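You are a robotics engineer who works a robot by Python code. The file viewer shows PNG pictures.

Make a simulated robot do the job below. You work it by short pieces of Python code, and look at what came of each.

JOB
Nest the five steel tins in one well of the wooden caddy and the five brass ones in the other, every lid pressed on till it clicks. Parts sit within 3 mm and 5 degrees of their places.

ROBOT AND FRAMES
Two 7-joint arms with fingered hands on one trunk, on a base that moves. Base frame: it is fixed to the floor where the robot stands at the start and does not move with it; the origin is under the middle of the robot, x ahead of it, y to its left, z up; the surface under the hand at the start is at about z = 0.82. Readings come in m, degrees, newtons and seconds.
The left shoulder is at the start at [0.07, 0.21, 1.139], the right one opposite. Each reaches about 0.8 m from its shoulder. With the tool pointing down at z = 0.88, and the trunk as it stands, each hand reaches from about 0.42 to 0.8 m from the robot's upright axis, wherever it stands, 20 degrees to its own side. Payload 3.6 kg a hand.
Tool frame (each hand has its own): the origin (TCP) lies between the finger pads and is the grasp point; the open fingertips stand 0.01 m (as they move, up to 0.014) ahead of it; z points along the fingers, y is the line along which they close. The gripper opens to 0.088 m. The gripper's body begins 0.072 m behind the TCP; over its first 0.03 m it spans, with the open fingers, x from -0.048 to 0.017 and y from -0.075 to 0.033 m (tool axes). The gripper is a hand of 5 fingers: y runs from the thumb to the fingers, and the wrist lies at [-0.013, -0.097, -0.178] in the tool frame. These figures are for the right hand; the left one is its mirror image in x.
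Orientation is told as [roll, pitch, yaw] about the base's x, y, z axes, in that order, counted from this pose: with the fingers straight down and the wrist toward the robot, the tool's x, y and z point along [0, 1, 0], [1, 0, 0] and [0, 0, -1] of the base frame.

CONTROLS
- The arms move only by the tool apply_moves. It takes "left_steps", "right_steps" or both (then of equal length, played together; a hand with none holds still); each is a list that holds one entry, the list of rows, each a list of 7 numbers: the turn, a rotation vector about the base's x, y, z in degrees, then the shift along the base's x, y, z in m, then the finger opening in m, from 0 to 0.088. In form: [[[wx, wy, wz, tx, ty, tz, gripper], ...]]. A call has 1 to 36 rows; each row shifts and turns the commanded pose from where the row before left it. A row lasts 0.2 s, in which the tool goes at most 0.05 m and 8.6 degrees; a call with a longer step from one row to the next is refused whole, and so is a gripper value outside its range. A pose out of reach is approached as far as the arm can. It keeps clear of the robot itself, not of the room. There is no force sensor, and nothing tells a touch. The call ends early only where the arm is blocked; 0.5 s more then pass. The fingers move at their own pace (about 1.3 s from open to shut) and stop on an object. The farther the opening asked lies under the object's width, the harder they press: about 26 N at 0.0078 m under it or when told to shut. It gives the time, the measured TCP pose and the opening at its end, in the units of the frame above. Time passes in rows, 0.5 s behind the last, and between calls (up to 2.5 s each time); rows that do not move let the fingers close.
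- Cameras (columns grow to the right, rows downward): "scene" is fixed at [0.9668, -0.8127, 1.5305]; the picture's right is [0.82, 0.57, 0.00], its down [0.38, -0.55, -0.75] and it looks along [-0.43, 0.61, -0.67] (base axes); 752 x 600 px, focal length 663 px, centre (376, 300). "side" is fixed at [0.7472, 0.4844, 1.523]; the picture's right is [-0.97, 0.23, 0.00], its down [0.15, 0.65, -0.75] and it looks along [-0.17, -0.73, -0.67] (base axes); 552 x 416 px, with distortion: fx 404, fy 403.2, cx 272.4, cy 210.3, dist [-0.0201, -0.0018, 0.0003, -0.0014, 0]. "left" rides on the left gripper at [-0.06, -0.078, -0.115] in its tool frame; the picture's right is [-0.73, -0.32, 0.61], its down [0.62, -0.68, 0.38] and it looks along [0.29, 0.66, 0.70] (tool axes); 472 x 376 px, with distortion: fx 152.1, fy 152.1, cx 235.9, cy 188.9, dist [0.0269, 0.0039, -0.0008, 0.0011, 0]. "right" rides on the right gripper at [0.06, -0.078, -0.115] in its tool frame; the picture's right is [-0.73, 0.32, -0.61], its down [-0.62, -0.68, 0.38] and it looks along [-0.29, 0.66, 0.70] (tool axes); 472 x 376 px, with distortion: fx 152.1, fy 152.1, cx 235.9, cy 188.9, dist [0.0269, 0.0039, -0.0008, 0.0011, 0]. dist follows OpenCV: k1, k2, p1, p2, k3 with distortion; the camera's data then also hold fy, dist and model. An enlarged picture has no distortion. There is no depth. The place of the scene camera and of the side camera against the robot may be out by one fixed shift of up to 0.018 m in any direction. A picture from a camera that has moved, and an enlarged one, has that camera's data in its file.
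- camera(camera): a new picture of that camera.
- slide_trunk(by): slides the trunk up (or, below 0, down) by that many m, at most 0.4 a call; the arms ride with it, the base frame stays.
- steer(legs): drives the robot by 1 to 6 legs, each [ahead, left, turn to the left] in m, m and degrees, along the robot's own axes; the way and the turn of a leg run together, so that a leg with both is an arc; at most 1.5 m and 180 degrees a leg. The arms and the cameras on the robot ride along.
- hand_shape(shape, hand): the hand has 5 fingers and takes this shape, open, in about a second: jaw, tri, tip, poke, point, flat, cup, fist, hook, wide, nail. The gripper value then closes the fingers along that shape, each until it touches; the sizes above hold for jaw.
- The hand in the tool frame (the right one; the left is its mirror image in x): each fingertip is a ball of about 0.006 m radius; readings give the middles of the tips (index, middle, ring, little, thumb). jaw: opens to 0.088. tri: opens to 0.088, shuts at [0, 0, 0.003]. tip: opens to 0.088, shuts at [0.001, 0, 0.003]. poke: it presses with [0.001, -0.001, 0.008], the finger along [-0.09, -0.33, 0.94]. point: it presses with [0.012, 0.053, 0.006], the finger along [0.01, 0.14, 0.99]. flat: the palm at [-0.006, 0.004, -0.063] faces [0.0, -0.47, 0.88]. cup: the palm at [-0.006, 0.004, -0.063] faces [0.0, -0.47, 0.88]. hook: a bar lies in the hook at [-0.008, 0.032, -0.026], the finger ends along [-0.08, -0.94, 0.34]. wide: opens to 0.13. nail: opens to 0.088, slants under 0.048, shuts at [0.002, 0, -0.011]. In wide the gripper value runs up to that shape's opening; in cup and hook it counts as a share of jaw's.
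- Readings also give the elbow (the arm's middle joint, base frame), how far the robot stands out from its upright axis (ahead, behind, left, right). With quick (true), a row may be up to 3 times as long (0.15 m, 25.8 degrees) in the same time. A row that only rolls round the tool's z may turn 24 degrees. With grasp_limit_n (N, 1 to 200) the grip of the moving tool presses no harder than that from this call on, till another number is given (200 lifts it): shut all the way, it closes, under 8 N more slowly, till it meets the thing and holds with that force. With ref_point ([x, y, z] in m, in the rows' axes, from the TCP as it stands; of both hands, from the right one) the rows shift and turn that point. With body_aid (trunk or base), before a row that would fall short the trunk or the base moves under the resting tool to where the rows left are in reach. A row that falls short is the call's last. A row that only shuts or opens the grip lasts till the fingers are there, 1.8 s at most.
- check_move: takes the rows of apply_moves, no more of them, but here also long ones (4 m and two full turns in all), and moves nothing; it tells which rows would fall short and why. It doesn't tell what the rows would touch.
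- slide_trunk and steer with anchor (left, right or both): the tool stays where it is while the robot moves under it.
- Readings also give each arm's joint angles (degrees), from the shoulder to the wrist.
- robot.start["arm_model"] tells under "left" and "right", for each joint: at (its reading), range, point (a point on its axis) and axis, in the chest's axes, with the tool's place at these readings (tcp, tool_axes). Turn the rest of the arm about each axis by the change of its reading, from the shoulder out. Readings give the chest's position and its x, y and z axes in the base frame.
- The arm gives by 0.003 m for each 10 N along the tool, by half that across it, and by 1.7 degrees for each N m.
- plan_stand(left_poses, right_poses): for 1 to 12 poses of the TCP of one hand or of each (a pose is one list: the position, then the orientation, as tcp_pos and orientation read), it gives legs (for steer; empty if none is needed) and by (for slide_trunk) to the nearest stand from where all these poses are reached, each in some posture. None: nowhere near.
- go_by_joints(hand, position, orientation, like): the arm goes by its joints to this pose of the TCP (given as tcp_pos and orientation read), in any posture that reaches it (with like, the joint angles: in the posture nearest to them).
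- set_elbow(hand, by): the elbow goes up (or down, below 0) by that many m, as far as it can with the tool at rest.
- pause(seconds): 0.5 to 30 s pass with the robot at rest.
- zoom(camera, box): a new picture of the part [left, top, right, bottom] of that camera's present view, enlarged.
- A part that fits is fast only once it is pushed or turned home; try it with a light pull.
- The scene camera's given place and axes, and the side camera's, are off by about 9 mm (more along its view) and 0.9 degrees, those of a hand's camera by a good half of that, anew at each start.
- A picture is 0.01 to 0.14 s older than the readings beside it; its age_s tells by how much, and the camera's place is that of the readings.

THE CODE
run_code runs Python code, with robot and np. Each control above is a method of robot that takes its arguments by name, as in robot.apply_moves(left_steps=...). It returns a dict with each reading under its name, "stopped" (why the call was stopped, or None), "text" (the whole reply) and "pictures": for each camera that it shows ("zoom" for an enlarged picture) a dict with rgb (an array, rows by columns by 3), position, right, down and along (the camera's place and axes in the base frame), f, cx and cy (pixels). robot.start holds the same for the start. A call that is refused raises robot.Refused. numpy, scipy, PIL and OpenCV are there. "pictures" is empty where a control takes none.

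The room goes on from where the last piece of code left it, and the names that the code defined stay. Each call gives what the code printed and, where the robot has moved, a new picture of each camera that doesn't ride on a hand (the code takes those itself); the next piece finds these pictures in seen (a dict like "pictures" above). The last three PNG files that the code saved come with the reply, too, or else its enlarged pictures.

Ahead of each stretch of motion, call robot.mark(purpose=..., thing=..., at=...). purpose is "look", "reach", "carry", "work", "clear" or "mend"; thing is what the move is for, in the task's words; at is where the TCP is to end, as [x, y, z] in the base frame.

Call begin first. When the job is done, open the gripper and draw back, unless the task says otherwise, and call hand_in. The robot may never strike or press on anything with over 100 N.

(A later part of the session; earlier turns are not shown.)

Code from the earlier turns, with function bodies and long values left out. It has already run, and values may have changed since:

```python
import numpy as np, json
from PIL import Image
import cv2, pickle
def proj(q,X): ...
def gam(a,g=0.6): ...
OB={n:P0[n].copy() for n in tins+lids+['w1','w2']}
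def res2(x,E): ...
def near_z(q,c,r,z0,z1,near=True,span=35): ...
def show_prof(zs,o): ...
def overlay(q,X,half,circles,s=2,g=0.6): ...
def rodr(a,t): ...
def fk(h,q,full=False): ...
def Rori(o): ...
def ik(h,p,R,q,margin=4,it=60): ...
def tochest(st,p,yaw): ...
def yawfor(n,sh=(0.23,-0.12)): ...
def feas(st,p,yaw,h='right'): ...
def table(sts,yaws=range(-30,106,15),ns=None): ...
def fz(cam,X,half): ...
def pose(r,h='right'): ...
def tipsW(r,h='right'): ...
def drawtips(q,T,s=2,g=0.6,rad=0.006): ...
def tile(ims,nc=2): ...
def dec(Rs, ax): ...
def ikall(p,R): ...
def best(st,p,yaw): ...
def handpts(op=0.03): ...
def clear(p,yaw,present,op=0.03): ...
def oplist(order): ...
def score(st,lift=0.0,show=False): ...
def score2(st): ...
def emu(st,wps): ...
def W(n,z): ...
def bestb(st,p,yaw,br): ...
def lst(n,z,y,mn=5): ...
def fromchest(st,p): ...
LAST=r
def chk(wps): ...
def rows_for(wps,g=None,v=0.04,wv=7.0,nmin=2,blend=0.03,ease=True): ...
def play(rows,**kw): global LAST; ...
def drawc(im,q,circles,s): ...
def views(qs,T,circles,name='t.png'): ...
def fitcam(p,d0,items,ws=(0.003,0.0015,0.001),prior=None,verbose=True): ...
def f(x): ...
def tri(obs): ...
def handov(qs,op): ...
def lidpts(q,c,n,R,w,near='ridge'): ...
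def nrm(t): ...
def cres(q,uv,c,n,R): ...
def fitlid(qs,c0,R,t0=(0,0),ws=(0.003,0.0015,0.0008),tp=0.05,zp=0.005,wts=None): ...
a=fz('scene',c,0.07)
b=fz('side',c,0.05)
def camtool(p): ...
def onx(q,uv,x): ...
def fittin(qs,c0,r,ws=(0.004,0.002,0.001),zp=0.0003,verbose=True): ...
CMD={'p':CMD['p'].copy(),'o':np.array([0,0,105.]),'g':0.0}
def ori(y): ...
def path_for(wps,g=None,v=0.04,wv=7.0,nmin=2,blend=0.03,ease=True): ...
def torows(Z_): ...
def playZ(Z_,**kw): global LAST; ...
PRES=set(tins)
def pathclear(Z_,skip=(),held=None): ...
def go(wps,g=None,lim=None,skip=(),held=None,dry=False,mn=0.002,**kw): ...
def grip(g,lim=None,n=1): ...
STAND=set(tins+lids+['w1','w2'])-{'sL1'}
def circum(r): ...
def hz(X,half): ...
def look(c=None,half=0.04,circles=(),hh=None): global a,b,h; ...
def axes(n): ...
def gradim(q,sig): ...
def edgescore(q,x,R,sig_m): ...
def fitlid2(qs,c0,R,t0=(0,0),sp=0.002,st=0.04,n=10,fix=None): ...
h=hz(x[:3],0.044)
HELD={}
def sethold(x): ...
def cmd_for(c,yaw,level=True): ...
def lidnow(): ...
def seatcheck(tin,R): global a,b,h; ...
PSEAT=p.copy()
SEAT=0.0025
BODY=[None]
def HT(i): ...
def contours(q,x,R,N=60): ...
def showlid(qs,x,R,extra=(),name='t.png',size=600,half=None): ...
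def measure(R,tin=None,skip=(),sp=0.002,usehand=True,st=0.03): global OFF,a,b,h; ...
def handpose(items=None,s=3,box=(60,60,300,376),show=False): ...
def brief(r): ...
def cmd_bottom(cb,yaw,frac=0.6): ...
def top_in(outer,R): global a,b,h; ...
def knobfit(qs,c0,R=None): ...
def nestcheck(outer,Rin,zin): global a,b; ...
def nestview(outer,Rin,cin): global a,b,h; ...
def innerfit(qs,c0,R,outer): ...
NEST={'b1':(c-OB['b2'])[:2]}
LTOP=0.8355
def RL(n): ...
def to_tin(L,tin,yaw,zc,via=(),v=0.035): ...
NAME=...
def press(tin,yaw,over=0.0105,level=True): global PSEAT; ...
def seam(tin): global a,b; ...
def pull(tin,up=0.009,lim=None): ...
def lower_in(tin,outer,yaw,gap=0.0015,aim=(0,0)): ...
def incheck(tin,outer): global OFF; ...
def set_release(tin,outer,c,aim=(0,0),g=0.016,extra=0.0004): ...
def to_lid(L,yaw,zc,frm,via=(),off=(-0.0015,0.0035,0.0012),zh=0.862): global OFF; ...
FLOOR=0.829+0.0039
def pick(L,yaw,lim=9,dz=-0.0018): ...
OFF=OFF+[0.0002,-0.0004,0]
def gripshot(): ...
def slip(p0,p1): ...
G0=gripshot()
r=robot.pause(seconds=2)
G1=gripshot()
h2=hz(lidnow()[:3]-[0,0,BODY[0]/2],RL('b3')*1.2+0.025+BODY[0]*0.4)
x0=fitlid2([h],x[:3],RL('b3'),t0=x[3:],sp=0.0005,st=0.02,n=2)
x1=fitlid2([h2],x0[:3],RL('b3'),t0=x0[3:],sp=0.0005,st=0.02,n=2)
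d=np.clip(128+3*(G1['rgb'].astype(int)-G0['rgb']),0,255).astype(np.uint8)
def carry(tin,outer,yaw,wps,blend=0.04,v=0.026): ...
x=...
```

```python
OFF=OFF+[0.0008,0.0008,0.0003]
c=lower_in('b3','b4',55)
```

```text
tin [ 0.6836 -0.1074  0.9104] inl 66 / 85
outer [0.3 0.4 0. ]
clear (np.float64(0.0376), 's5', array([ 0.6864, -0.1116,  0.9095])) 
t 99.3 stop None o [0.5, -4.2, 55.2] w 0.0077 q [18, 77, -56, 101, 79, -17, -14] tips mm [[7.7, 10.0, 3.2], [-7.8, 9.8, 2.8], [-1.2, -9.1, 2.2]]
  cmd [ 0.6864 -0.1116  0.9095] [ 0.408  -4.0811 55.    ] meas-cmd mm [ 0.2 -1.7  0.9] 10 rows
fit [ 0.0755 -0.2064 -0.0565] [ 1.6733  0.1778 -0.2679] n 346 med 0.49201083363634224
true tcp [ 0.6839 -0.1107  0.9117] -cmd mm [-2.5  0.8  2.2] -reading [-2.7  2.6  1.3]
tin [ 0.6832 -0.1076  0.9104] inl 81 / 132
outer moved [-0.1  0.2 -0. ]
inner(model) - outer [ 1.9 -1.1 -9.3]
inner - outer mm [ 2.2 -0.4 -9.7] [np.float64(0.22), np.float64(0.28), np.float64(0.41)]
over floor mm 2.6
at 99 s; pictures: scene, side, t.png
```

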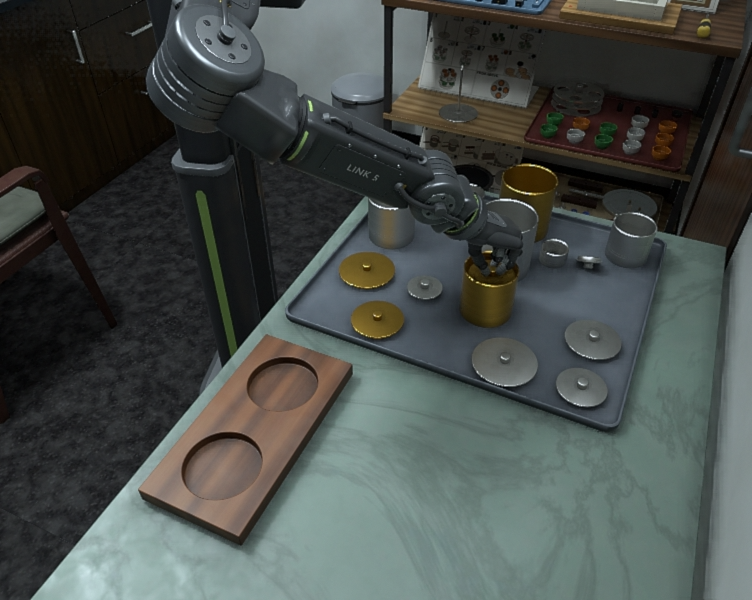

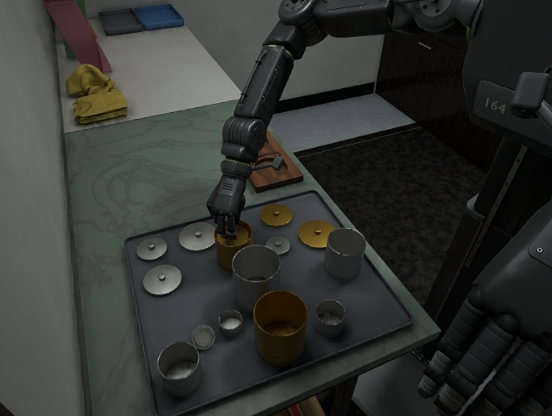

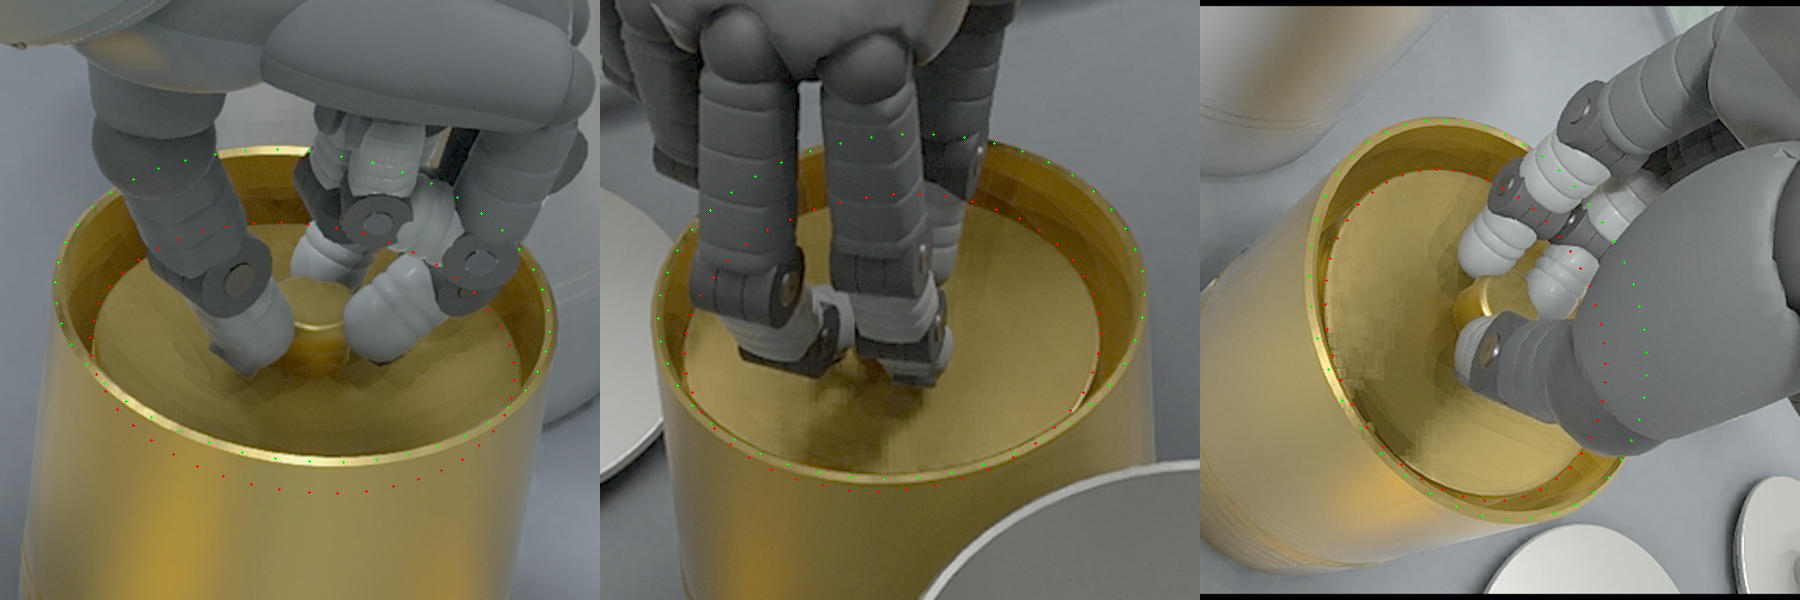

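```python
def set_down(tin,outer,c,aim=(0,0),gap=0.0004):
    H=HT(int(tin[1])); n=nrm(lidnow()[3:]); cb=c-H*n
    d=np.r_[OB[outer][:2]+aim-cb[:2],FLOOR+gap-cb[2]]; print('last move mm',np.round(d*1000,1))
    playZ(path_for([(CMD['p']+[d[0],d[1],d[2]*0.2],CMD['o']),(CMD['p']+d,CMD['o'])],v=0.002,blend=0.001))
    return incheck(tin,outer)
c=set_down('b3','b4',c)
off=np.linalg.norm((c-OB['b4'])[:2])
if off<0.0013:
    robot.mark(purpose='clear',thing='third brass tin',at=[float(v) for v in CMD['p']+[0,0,0.04]])
    grip(0.016)
    to_lid('bL4',90,0.95,'b4',off=(-0.0015,0.0035,0.0012))
    c=nestcheck('b4',0.0335,FLOOR+HT(3))
```

```text
last move mm [-2.   0.3 -2.2]
t 100.2 stop None o [0.5, -4.2, 55.2] w 0.0077 q [18, 77, -56, 101, 78, -16, -12] tips mm [[8.1, 8.1, 2.7], [-7.8, 9.8, 2.8], [-1.2, -9.1, 2.2]]
  cmd [ 0.6844 -0.1112  0.9073] [ 0.408  -4.0811 55.    ] meas-cmd mm [-0.5 -0.9  0.8] 4 rows
fit [ 0.0592 -0.2187 -0.0418] [-1.3404 -1.046   0.4197] n 349 med 0.484460453373505
true tcp [ 0.6814 -0.1093  0.9092] -cmd mm [-3.   1.9  1.8] -reading [-2.5  2.8  1.1]
tin [ 0.6832 -0.1076  0.9103] inl 73 / 136
outer moved [-0.  0. -0.]
inner(model) - outer [ -0.6   0.3 -11.8]
inner - outer mm [ -0.3   1.  -12.4] [np.float64(0.18), np.float64(0.16), np.float64(0.29)]
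over floor mm -0.2
t 101.4 stop None o [0.5, -4.3, 55.2] w 0.0147 q [18, 77, -56, 101, 78, -16, -13] tips mm [[8.5, 14.3, 4.0], [-8.0, 12.5, 3.4], [-1.2, -12.7, 2.0]]
  cmd [ 0.6844 -0.1112  0.9073] [ 0.408  -4.0811 55.    ] meas-cmd mm [-0.6 -0.9 -0.2] 1 rows
clear (np.float64(0.0347), 's5', array([ 0.6844, -0.1112,  0.9073])) 
t 103.9 stop None o [0.0, -2.7, 89.9] w 0.0249 q [18, 87, -78, 94, 161, -30, -126] tips mm [[5.9, 18.0, 4.6], [-7.8, 18.2, 3.1], [0.2, -19.8, 2.4]]
  cmd [ 0.5622 -0.2252  0.8608] [ 0.  -2.5 90. ] meas-cmd mm [-0.7 -2.1  0.2] 10 rows
fit [ 0.0434  0.074  -0.0664] [ 0.4997  0.7021 -0.8668] n 231 med 0.47610384581827314
true tcp [ 0.5611 -0.2228  0.8624] -cmd mm [-1.1  2.4  1.6] -reading [-0.4  4.5  1.4]
tin [ 0.6835 -0.1075  0.9103] inl 112 / 152
outer moved [0.3 0.1 0. ]
inner - outer mm [ -0.7   0.7 -12.5] z 0.8978131837384705 score 3.66
at 104 s; pictures: scene, side, t.png
```

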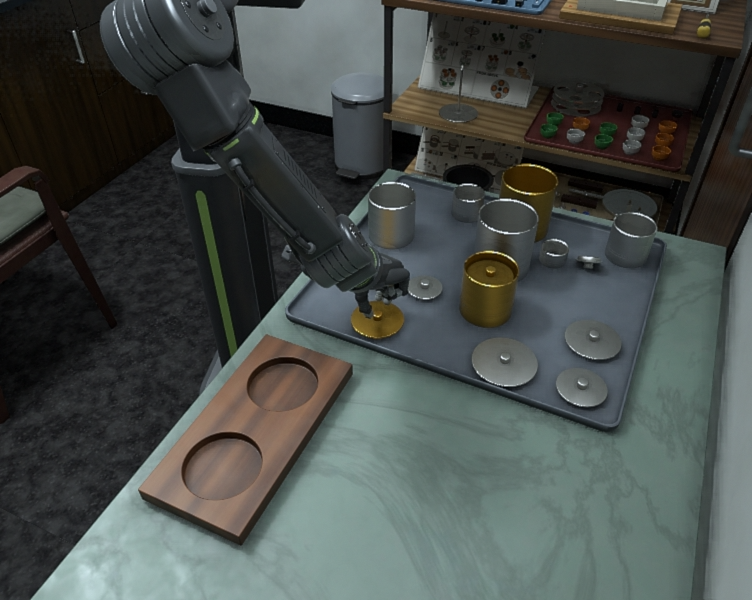

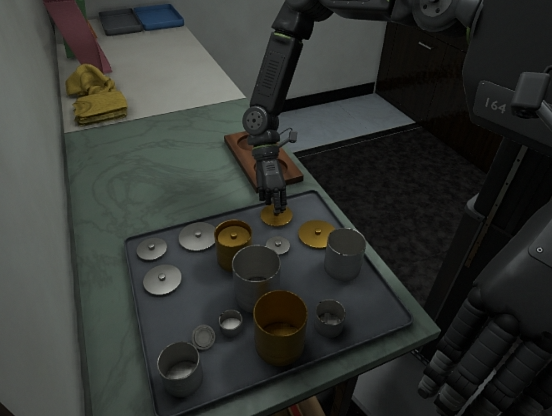

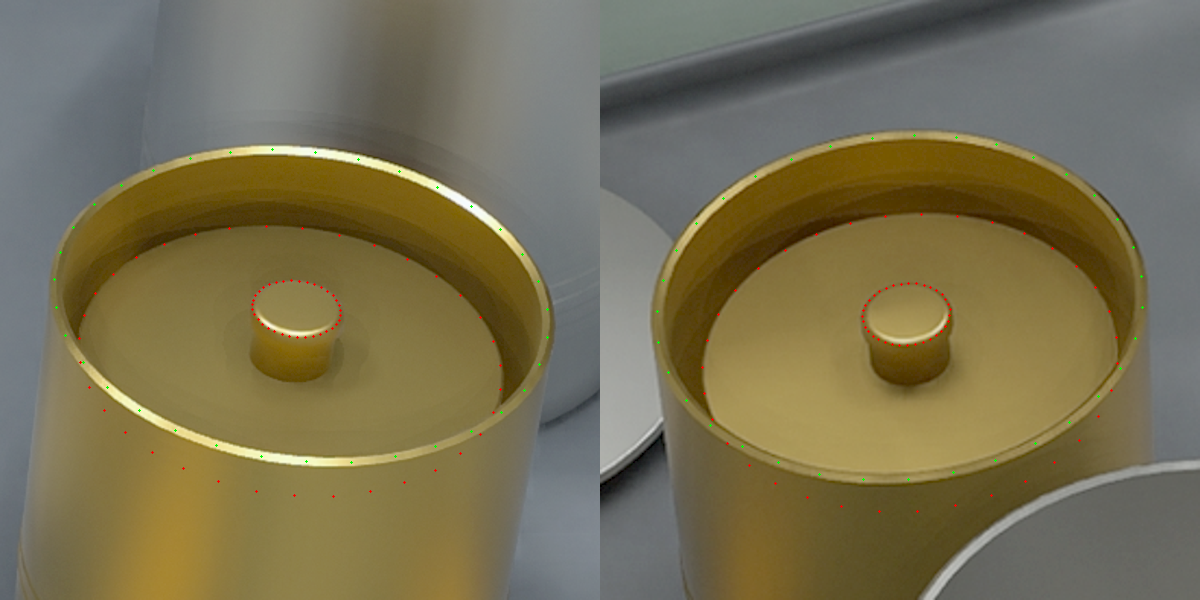

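```python
NEST['b3']=(c-OB['b4'])[:2]; FLOOR=0.829+0.0037
pick('bL4',95)
OFF=np.array([-0.0025,0.002,0.0015])
x=to_tin('bL4','b4',80,0.948)
```

```text
clear (np.float64(0.0801), 'b4', array([ 0.5618, -0.2246,  0.8423])) 
t 105.0 stop None o [0.2, -2.5, 95.2] w 0.0231 q [19, 83, -78, 89, 156, -34, -126] tips mm [[6.7, 17.4, 2.8], [-7.4, 16.5, 3.1], [-0.9, -17.1, 2.7]]
  cmd [ 0.5618 -0.2246  0.8423] [ 0.  -2.5 95. ] meas-cmd mm [-0.3  0.6  2. ] 4 rows
t 106.3 stop None o [0.2, -2.2, 95.0] w 0.0059 q [19, 83, -78, 90, 156, -34, -126] tips mm [[7.7, 6.6, 4.3], [-8.2, 13.1, 3.8], [-0.9, -14.6, 3.7]]
  cmd [ 0.5618 -0.2246  0.8423] [ 0.  -2.5 95. ] meas-cmd mm [-1.3 -1.3  1.8] 1 rows
circum (array([-4.6, -0.8]), np.float64(14.3))
Traceback (most recent call last):
  File "code66", line 3, in <module>
    pick('bL4',95)
    ~~~~^^^^^^^^^^
  File "code60", line 8, in pick
    assert 0.003<LAST['right_width']<0.012 and 9.8<cc[1]<14, 'grip doubtful'
           ^^^^^^^^^^^^^^^^^^^^^^^^^^^^^^^^^^^^^^^^^^^^^^^^
AssertionError: grip doubtful
at 106 s; pictures: scene, side
```

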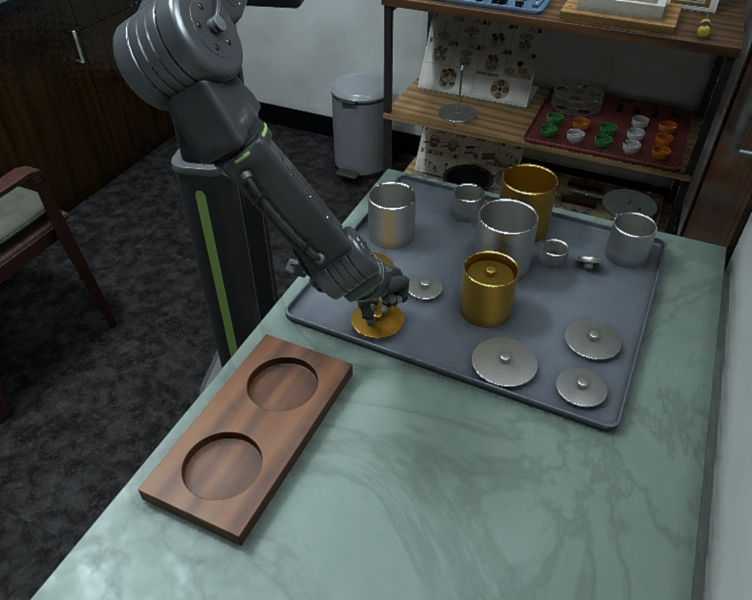

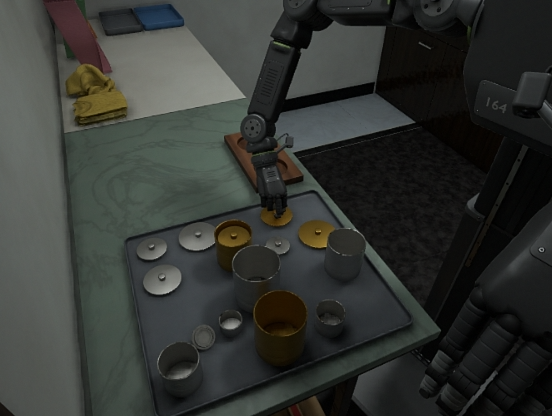

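```python
def gripview():
    c=CMD['p']+OFF-[0,0,0.006]; a=fz('scene',c,0.02); b=fz('side',c,0.02); G=gripshot(); ims=[]
    for q in (a,b):
        ppm=q['f']/np.linalg.norm(c-q['C']); hf=int(0.03*ppm); u,v=proj(q,c).astype(int)
        ims.append(gam(np.array(Image.fromarray(q['rgb']).crop((u-hf,v-hf,u+hf,v+hf)).resize((376,376),Image.BICUBIC)),0.55))
    Image.fromarray(np.hstack(ims+[gam(G['rgb'])[:376]])).save('t2.png')
gripview()
```

```text
at 106 s; pictures: t2.png
```

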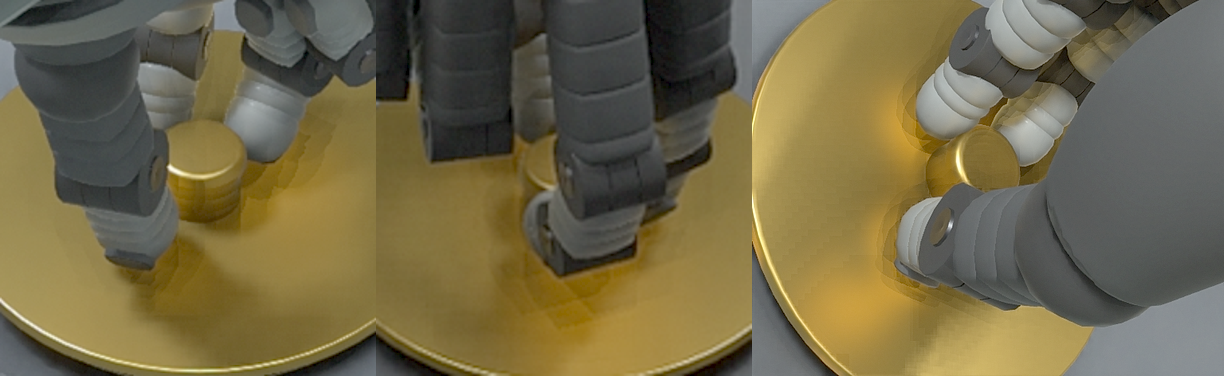

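```python
Z_=path_for([(CMD['p']+[0,0,0.002],CMD['o'])],v=0.002); playZ(np.vstack([Z_,Z_[-1:]])); print(circum(LAST)); gripview()
```

```text
t 107.7 stop None o [0.2, -2.6, 95.1] w 0.003 q [18, 83, -78, 90, 156, -34, -126] tips mm [[6.7, 6.9, 3.3], [-6.9, 12.1, 4.5], [-0.1, -9.2, 3.0]]
  cmd [ 0.5618 -0.2246  0.8443] [ 0.  -2.5 95. ] meas-cmd mm [-1.3  1.4 -0.3] 4 rows
(array([-3.1,  1.6]), np.float64(11.2))
at 108 s; pictures: scene, side, t2.png
```

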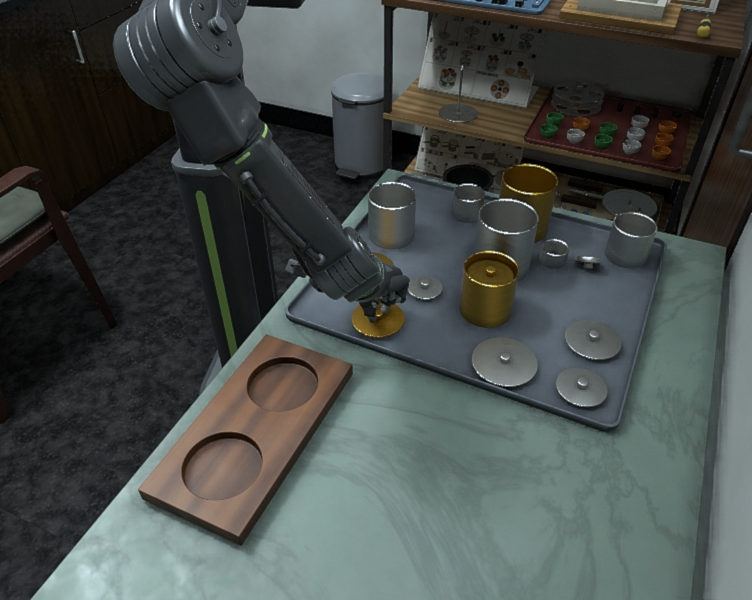

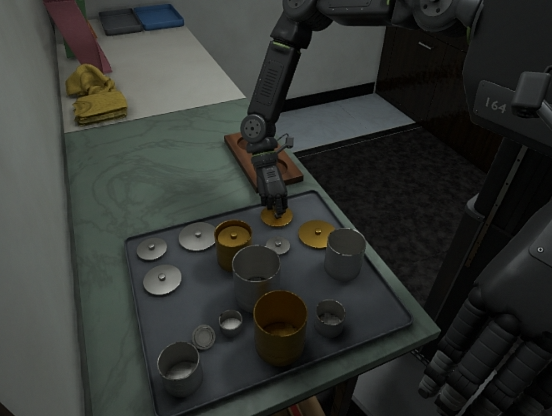

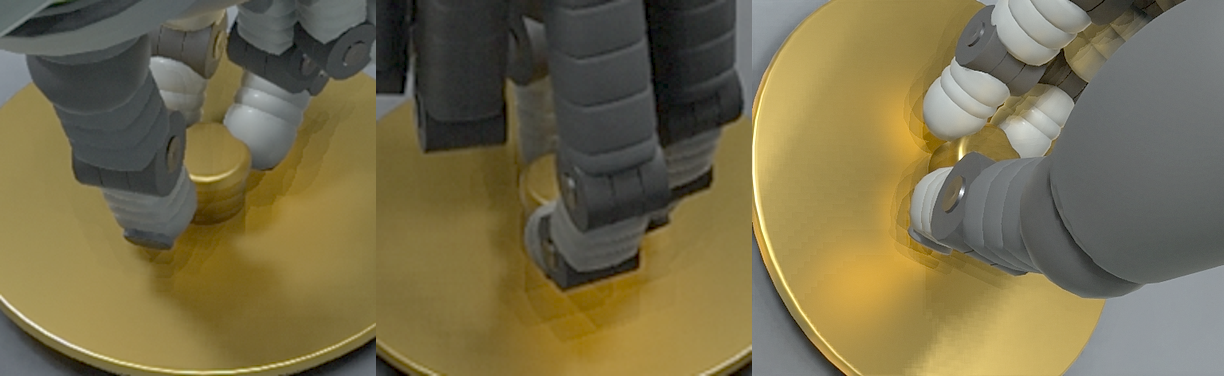

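```python
robot.mark(purpose='mend',thing='grip the knob of the fourth brass lid anew',at=[float(v) for v in CMD['p']])
grip(0.020)
def locate_lid(L):
    global OFF,a,b,h
    tcp,Rt,qh=handpose(STAND-{L}); OFF=tcp-CMD['p']; R=RL(L); c=np.r_[OB[L][:2],LTOP]; BODY[0]=None
    a=fz('scene',c,R*1.4); b=fz('side',c,R*1.4); h=hz(c,R*1.2+0.025)
    x=fitlid2([a,b,h],c,R,sp=0.002,st=0.005,n=4); print('lid moved',np.round((x[:3]-c)*1000,1),'in tool',np.round((x[:3]-tcp)@Rt*1000,1)); OB[L][:2]=x[:2]
    return x,tcp
x,tcp=locate_lid('bL4')
```

```text
t 109.5 stop None o [0.2, -2.6, 95.0] w 0.022 q [18, 83, -78, 90, 156, -34, -126] tips mm [[7.2, 15.6, 3.0], [-6.7, 16.3, 2.9], [0.0, -18.9, 2.7]]
  cmd [ 0.5618 -0.2246  0.8443] [ 0.  -2.5 95. ] meas-cmd mm [-1.8  1.2 -0.4] 1 rows
fit [-0.0771  0.0198 -0.1196] [-1.1226 -1.5304  1.1264] n 179 med 0.5231910036527405
true tcp [ 0.559  -0.2208  0.8451] -cmd mm [-2.8  3.9  0.8] -reading [-1.   2.6  1.2]
lid [ 0.5612 -0.2195  0.835 ] tilt deg [0.1 0.2] scores [np.float64(0.75), np.float64(0.66), np.float64(0.61)] runner-up d mm [np.float64(0.0), np.float64(0.0), np.float64(0.0)]
lid moved [-0.2  1.3 -0.5] in tool [-2.4  0.6 10.1]
at 110 s; pictures: scene, side, 478_zoom.png, 479_zoom.png, 480_zoom.png
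```

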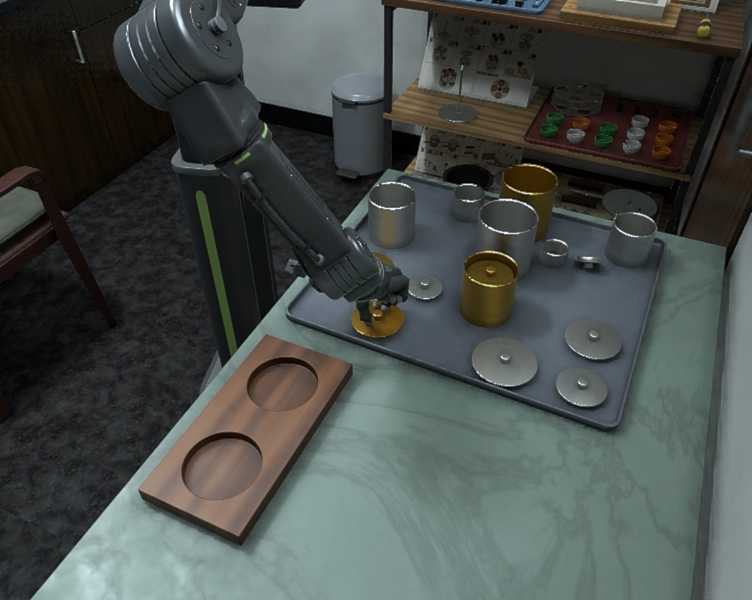

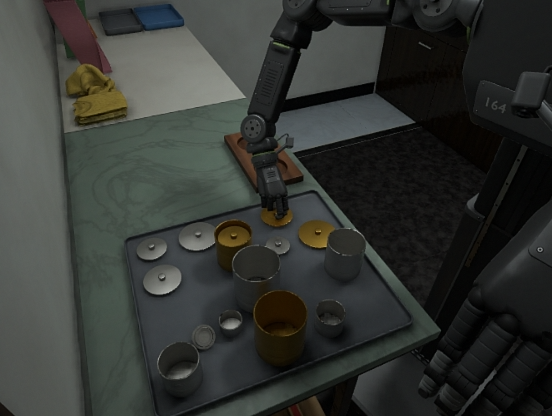

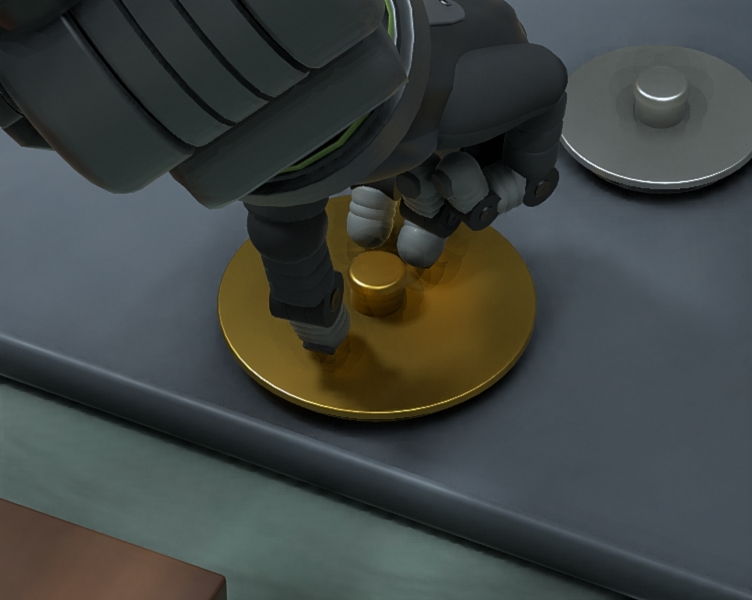

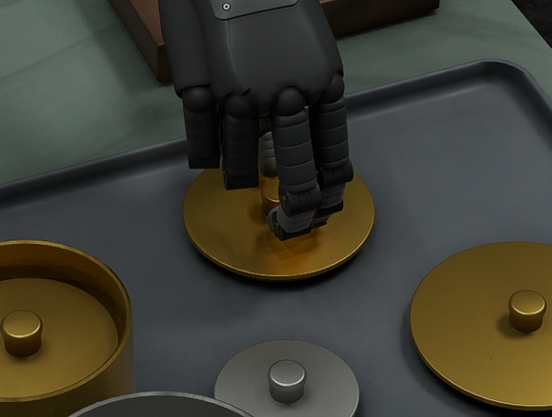

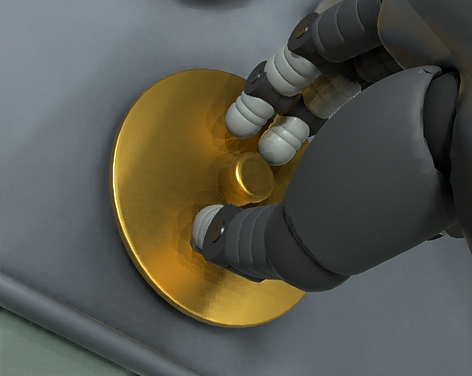

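```python
KN=np.array([-0.0001,0.0008,0.0102])
def centre_and_close(L,x,tcp,lim=9):
    R=Rori(CMD['o']); e=R.T@(x[:3]-tcp)-KN; print('err tool mm',np.round(e*1000,1))
    for _ in range(2):
        if abs(e[0])>0.0011 or abs(e[1])>0.0015 or e[2]>0.0008 or e[2]<-0.0006:
            playZ(path_for([(CMD['p']+R@e,CMD['o'])],v=0.003))
            x,tcp=locate_lid(L); e=R.T@(x[:3]-tcp)-KN; print('err tool mm',np.round(e*1000,1))
    grip(0.0,lim=lim); cc=circum(LAST); print('circum',cc); gripview()
    HELD['c']=KN.copy(); HELD['n']=Rori(CMD['o']).T@np.array([0,0,1.]); BODY[0]=None; STAND.discard(L)
    assert 0.003<LAST['right_width']<0.012 and 9.8<cc[1]<13.2 and abs(cc[0][0])<2.2, 'grip doubtful'
centre_and_close('bL4',x,tcp)
```

```text
err tool mm [-2.2 -0.2 -0. ]
t 110.6 stop None o [0.2, -2.6, 95.1] w 0.0196 q [19, 83, -77, 90, 156, -34, -126] tips mm [[7.2, 15.6, 3.0], [-6.7, 16.3, 2.9], [-0.1, -17.0, 2.8]]
  cmd [ 0.564  -0.2246  0.8444] [ 0.  -2.5 95. ] meas-cmd mm [-1.7 -0.2 -0.3] 2 rows
fit [-0.0768 -0.0346 -0.2336] [-0.0912 -0.3146 -0.3018] n 182 med 0.4310013521651561
true tcp [ 0.5607 -0.2206  0.8455] -cmd mm [-3.4  4.   1.1] -reading [-1.6  4.2  1.4]
lid [ 0.5614 -0.2188  0.835 ] tilt deg [-0.   0.2] scores [np.float64(0.73), np.float64(0.66), np.float64(0.62)] runner-up d mm [np.float64(0.0), np.float64(0.0), np.float64(0.0)]
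lid moved [ 0.2  0.7 -0.5] in tool [-0.9  1.2 10.6]
err tool mm [-0.7  0.5  0.4]
t 111.8 stop None o [0.2, -2.6, 95.1] w 0.0084 q [19, 83, -77, 90, 156, -34, -126] tips mm [[6.4, 8.2, 3.3], [-6.2, 11.4, 2.9], [0.1, -9.9, 2.2]]
  cmd [ 0.564  -0.2246  0.8444] [ 0.  -2.5 95. ] meas-cmd mm [-1.7 -0.3 -0.4] 1 rows
circum (array([-2.1,  1. ]), np.float64(11.1))
at 112 s; pictures: scene, side, t2.png
```

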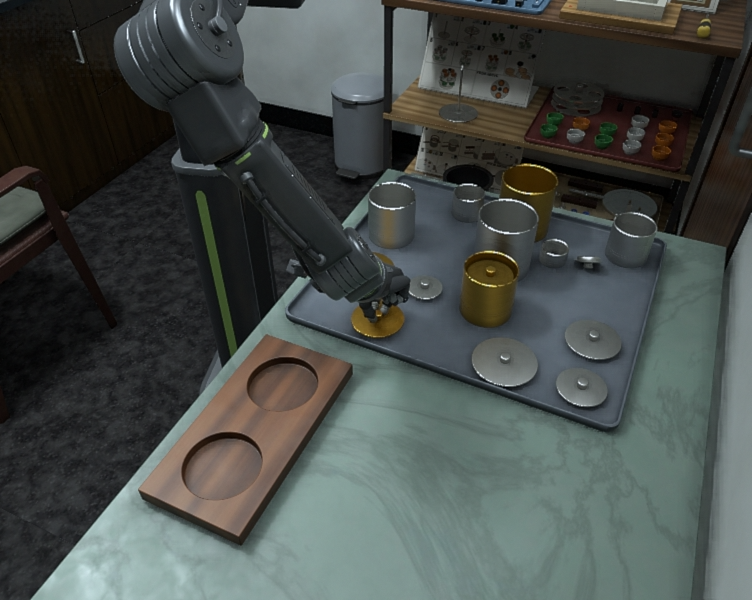

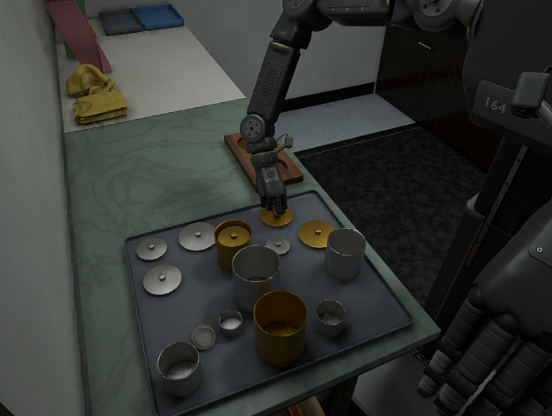

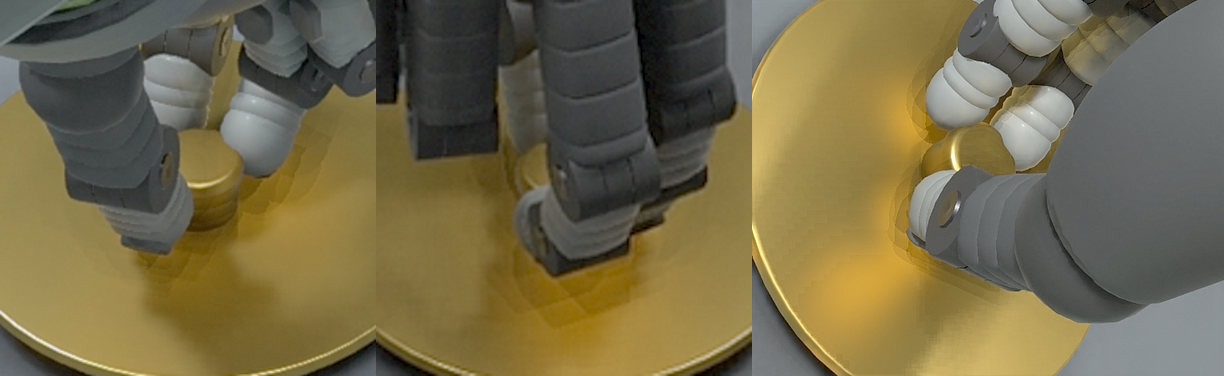

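```python
OFF=np.array([-0.0028,0.0022,0.0015])
x=to_tin('bL4','b4',80,0.948)
```

```text
clear (np.float64(0.0389), 's5', array([ 0.686 , -0.1109,  0.932 ])) (np.float64(0.0262), 's5', array([ 0.686 , -0.1109,  0.9404]))
t 114.7 stop None o [-0.1, -2.5, 80.0] w 0.0063 q [34, 77, -65, 94, 116, -34, -66] tips mm [[7.7, 8.1, 3.1], [-6.7, 9.7, 4.1], [-0.2, -10.3, 3.3]]
  cmd [ 0.686  -0.1109  0.932 ] [ 0.  -2.5 80. ] meas-cmd mm [-1.5 -2.1  0.8] 10 rows
fit [-0.0169 -0.0382 -0.0246] [-0.8633 -0.2041 -0.9092] n 503 med 0.3832788114020024
true tcp [ 0.6821 -0.1092  0.9337] -cmd mm [-3.9  1.7  1.7] -reading [-2.4  3.8  0.9]
lid [ 0.6829 -0.1076  0.9221] tilt deg [ 2.7 -0.8] scores [np.float64(0.7), np.float64(0.65), np.float64(0.55)] runner-up d mm [np.float64(0.0), np.float64(0.0), np.float64(0.2)]
lid in tool mm [-0.5  1.2 11.7] change [-0.4  0.4  1.5]
top - tin mm [-0.6 -0.1 11.7] bottom - tin [-1.  -0.   3.7]
at 115 s; pictures: scene, side, t.png
```

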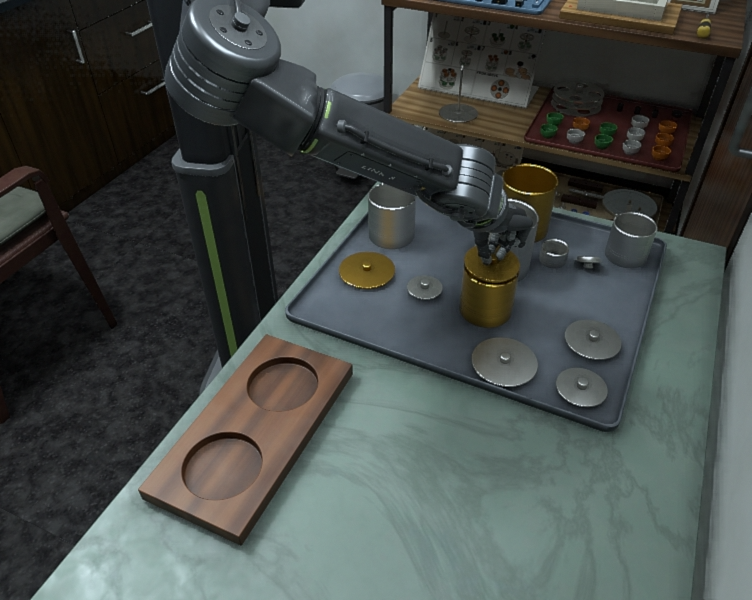

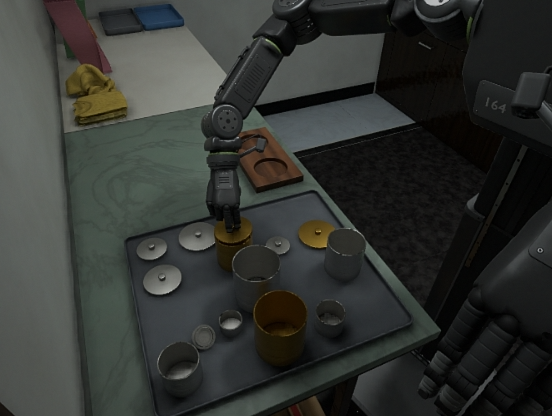

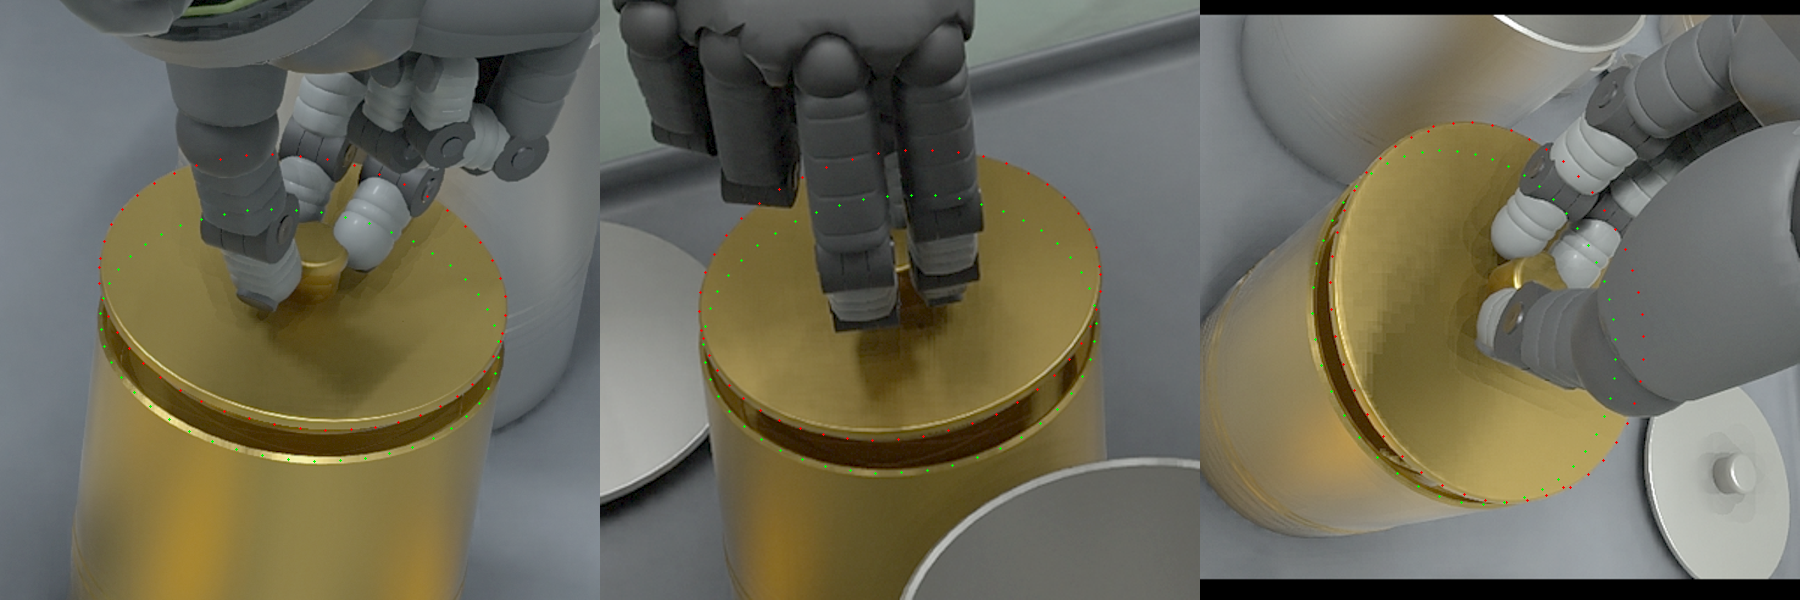

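```python
def press(tin,yaw,over=0.0105,frac=0.5):
    global PSEAT
    _,o=cmd_for(np.zeros(3),yaw); o=CMD['o']+frac*(o-CMD['o']); o[2]=yaw; R=Rori(o); n=R@HELD['n']
    p=OB[tin]+[0,0,SEAT]+np.r_[0.005*n[:2],0]-R@HELD['c']-OFF; slip=max(0,HELD['c'][2]-0.0100); PSEAT=p-[0,0,slip]
    robot.mark(purpose='work',thing='press the '+NAME[tin[0]+'L'+tin[1]]+' on',at=[float(v) for v in p])
    Z1=path_for([(p+[0,0,0.0065],o),(PSEAT-[0,0,over],o)],v=0.004,blend=0.002)
    playZ(np.vstack([Z1,Z1[-1:]]))
    seam(tin)
press('b4',80)
```

```text
t 116.7 stop None o [-1.4, -2.3, 80.1] w 0.0065 q [33, 75, -65, 93, 115, -33, -66] tips mm [[7.7, 8.1, 3.1], [-8.1, 10.5, 3.8], [-0.7, -9.7, 2.3]]
  cmd [ 0.6865 -0.1107  0.9106] [-1.4214 -2.3363 80.    ] meas-cmd mm [-3.3  0.3 10.5] 9 rows
at 117 s; pictures: scene, side, t2.png
```

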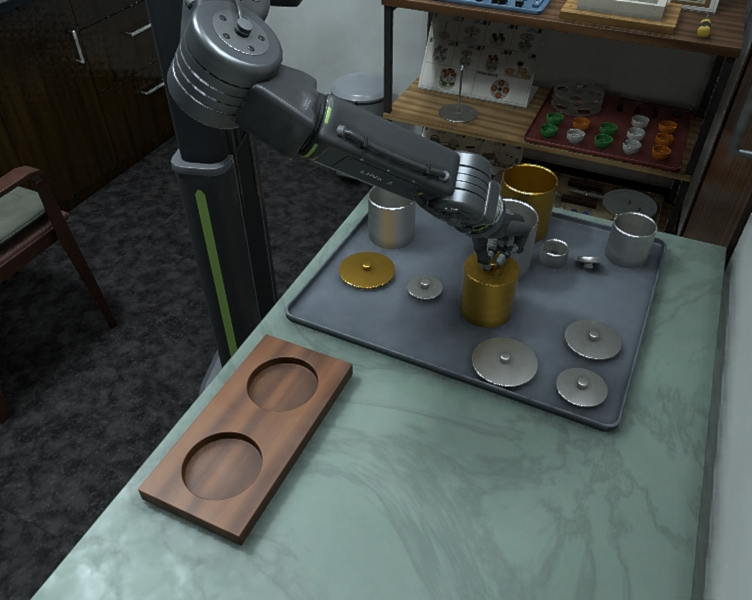

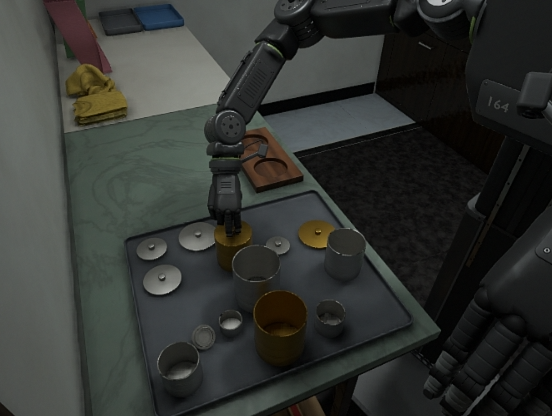

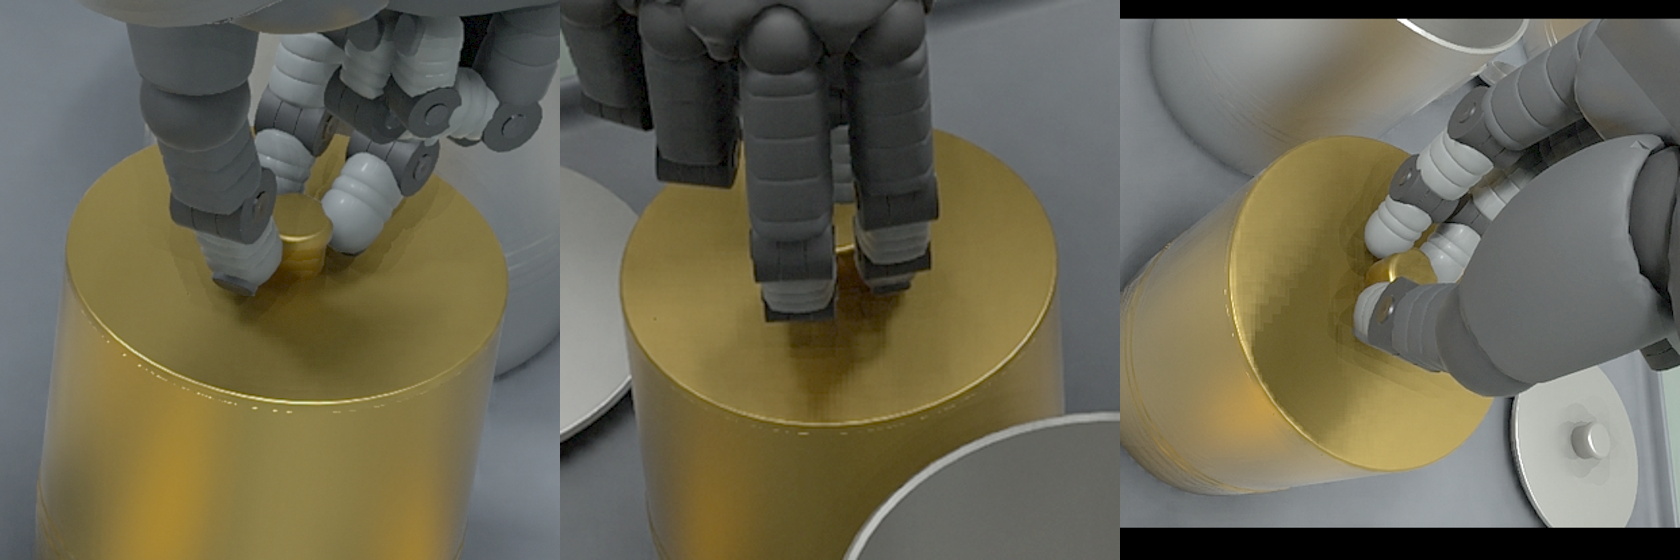

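```python
x=pull('b4',lim=13); print(circum(LAST))
```

```text
t 118.2 stop None o [-1.2, -2.3, 80.0] w 0.005 q [33, 77, -65, 94, 115, -33, -65] tips mm [[7.7, 8.1, 3.1], [-8.4, 11.3, 3.8], [0.6, -8.9, 1.7]]
  cmd [ 0.6865 -0.1107  0.9301] [-1.4214 -2.3363 80.    ] meas-cmd mm [-2.1 -1.3 -0.2] 6 rows
fit [ 0.0761 -0.0321 -0.0336] [-0.2729  0.7492  1.8549] n 494 med 0.39609743231875516
true tcp [ 0.6837 -0.1087  0.9301] -cmd mm [-2.8  2.1  0. ] -reading [-0.7  3.3  0.2]
lid [ 0.6854 -0.1064  0.9186] tilt deg [1.7 0.3] scores [np.float64(1.09), np.float64(0.81), np.float64(0.77)] runner-up d mm [np.float64(0.0), np.float64(0.1), np.float64(0.0)]
lid in tool mm [-1.1  2.  11.6] change [-0.6  0.8  1.5]
(array([-1.9,  2.1]), np.float64(11.3))
at 119 s; pictures: scene, side, t.png
```

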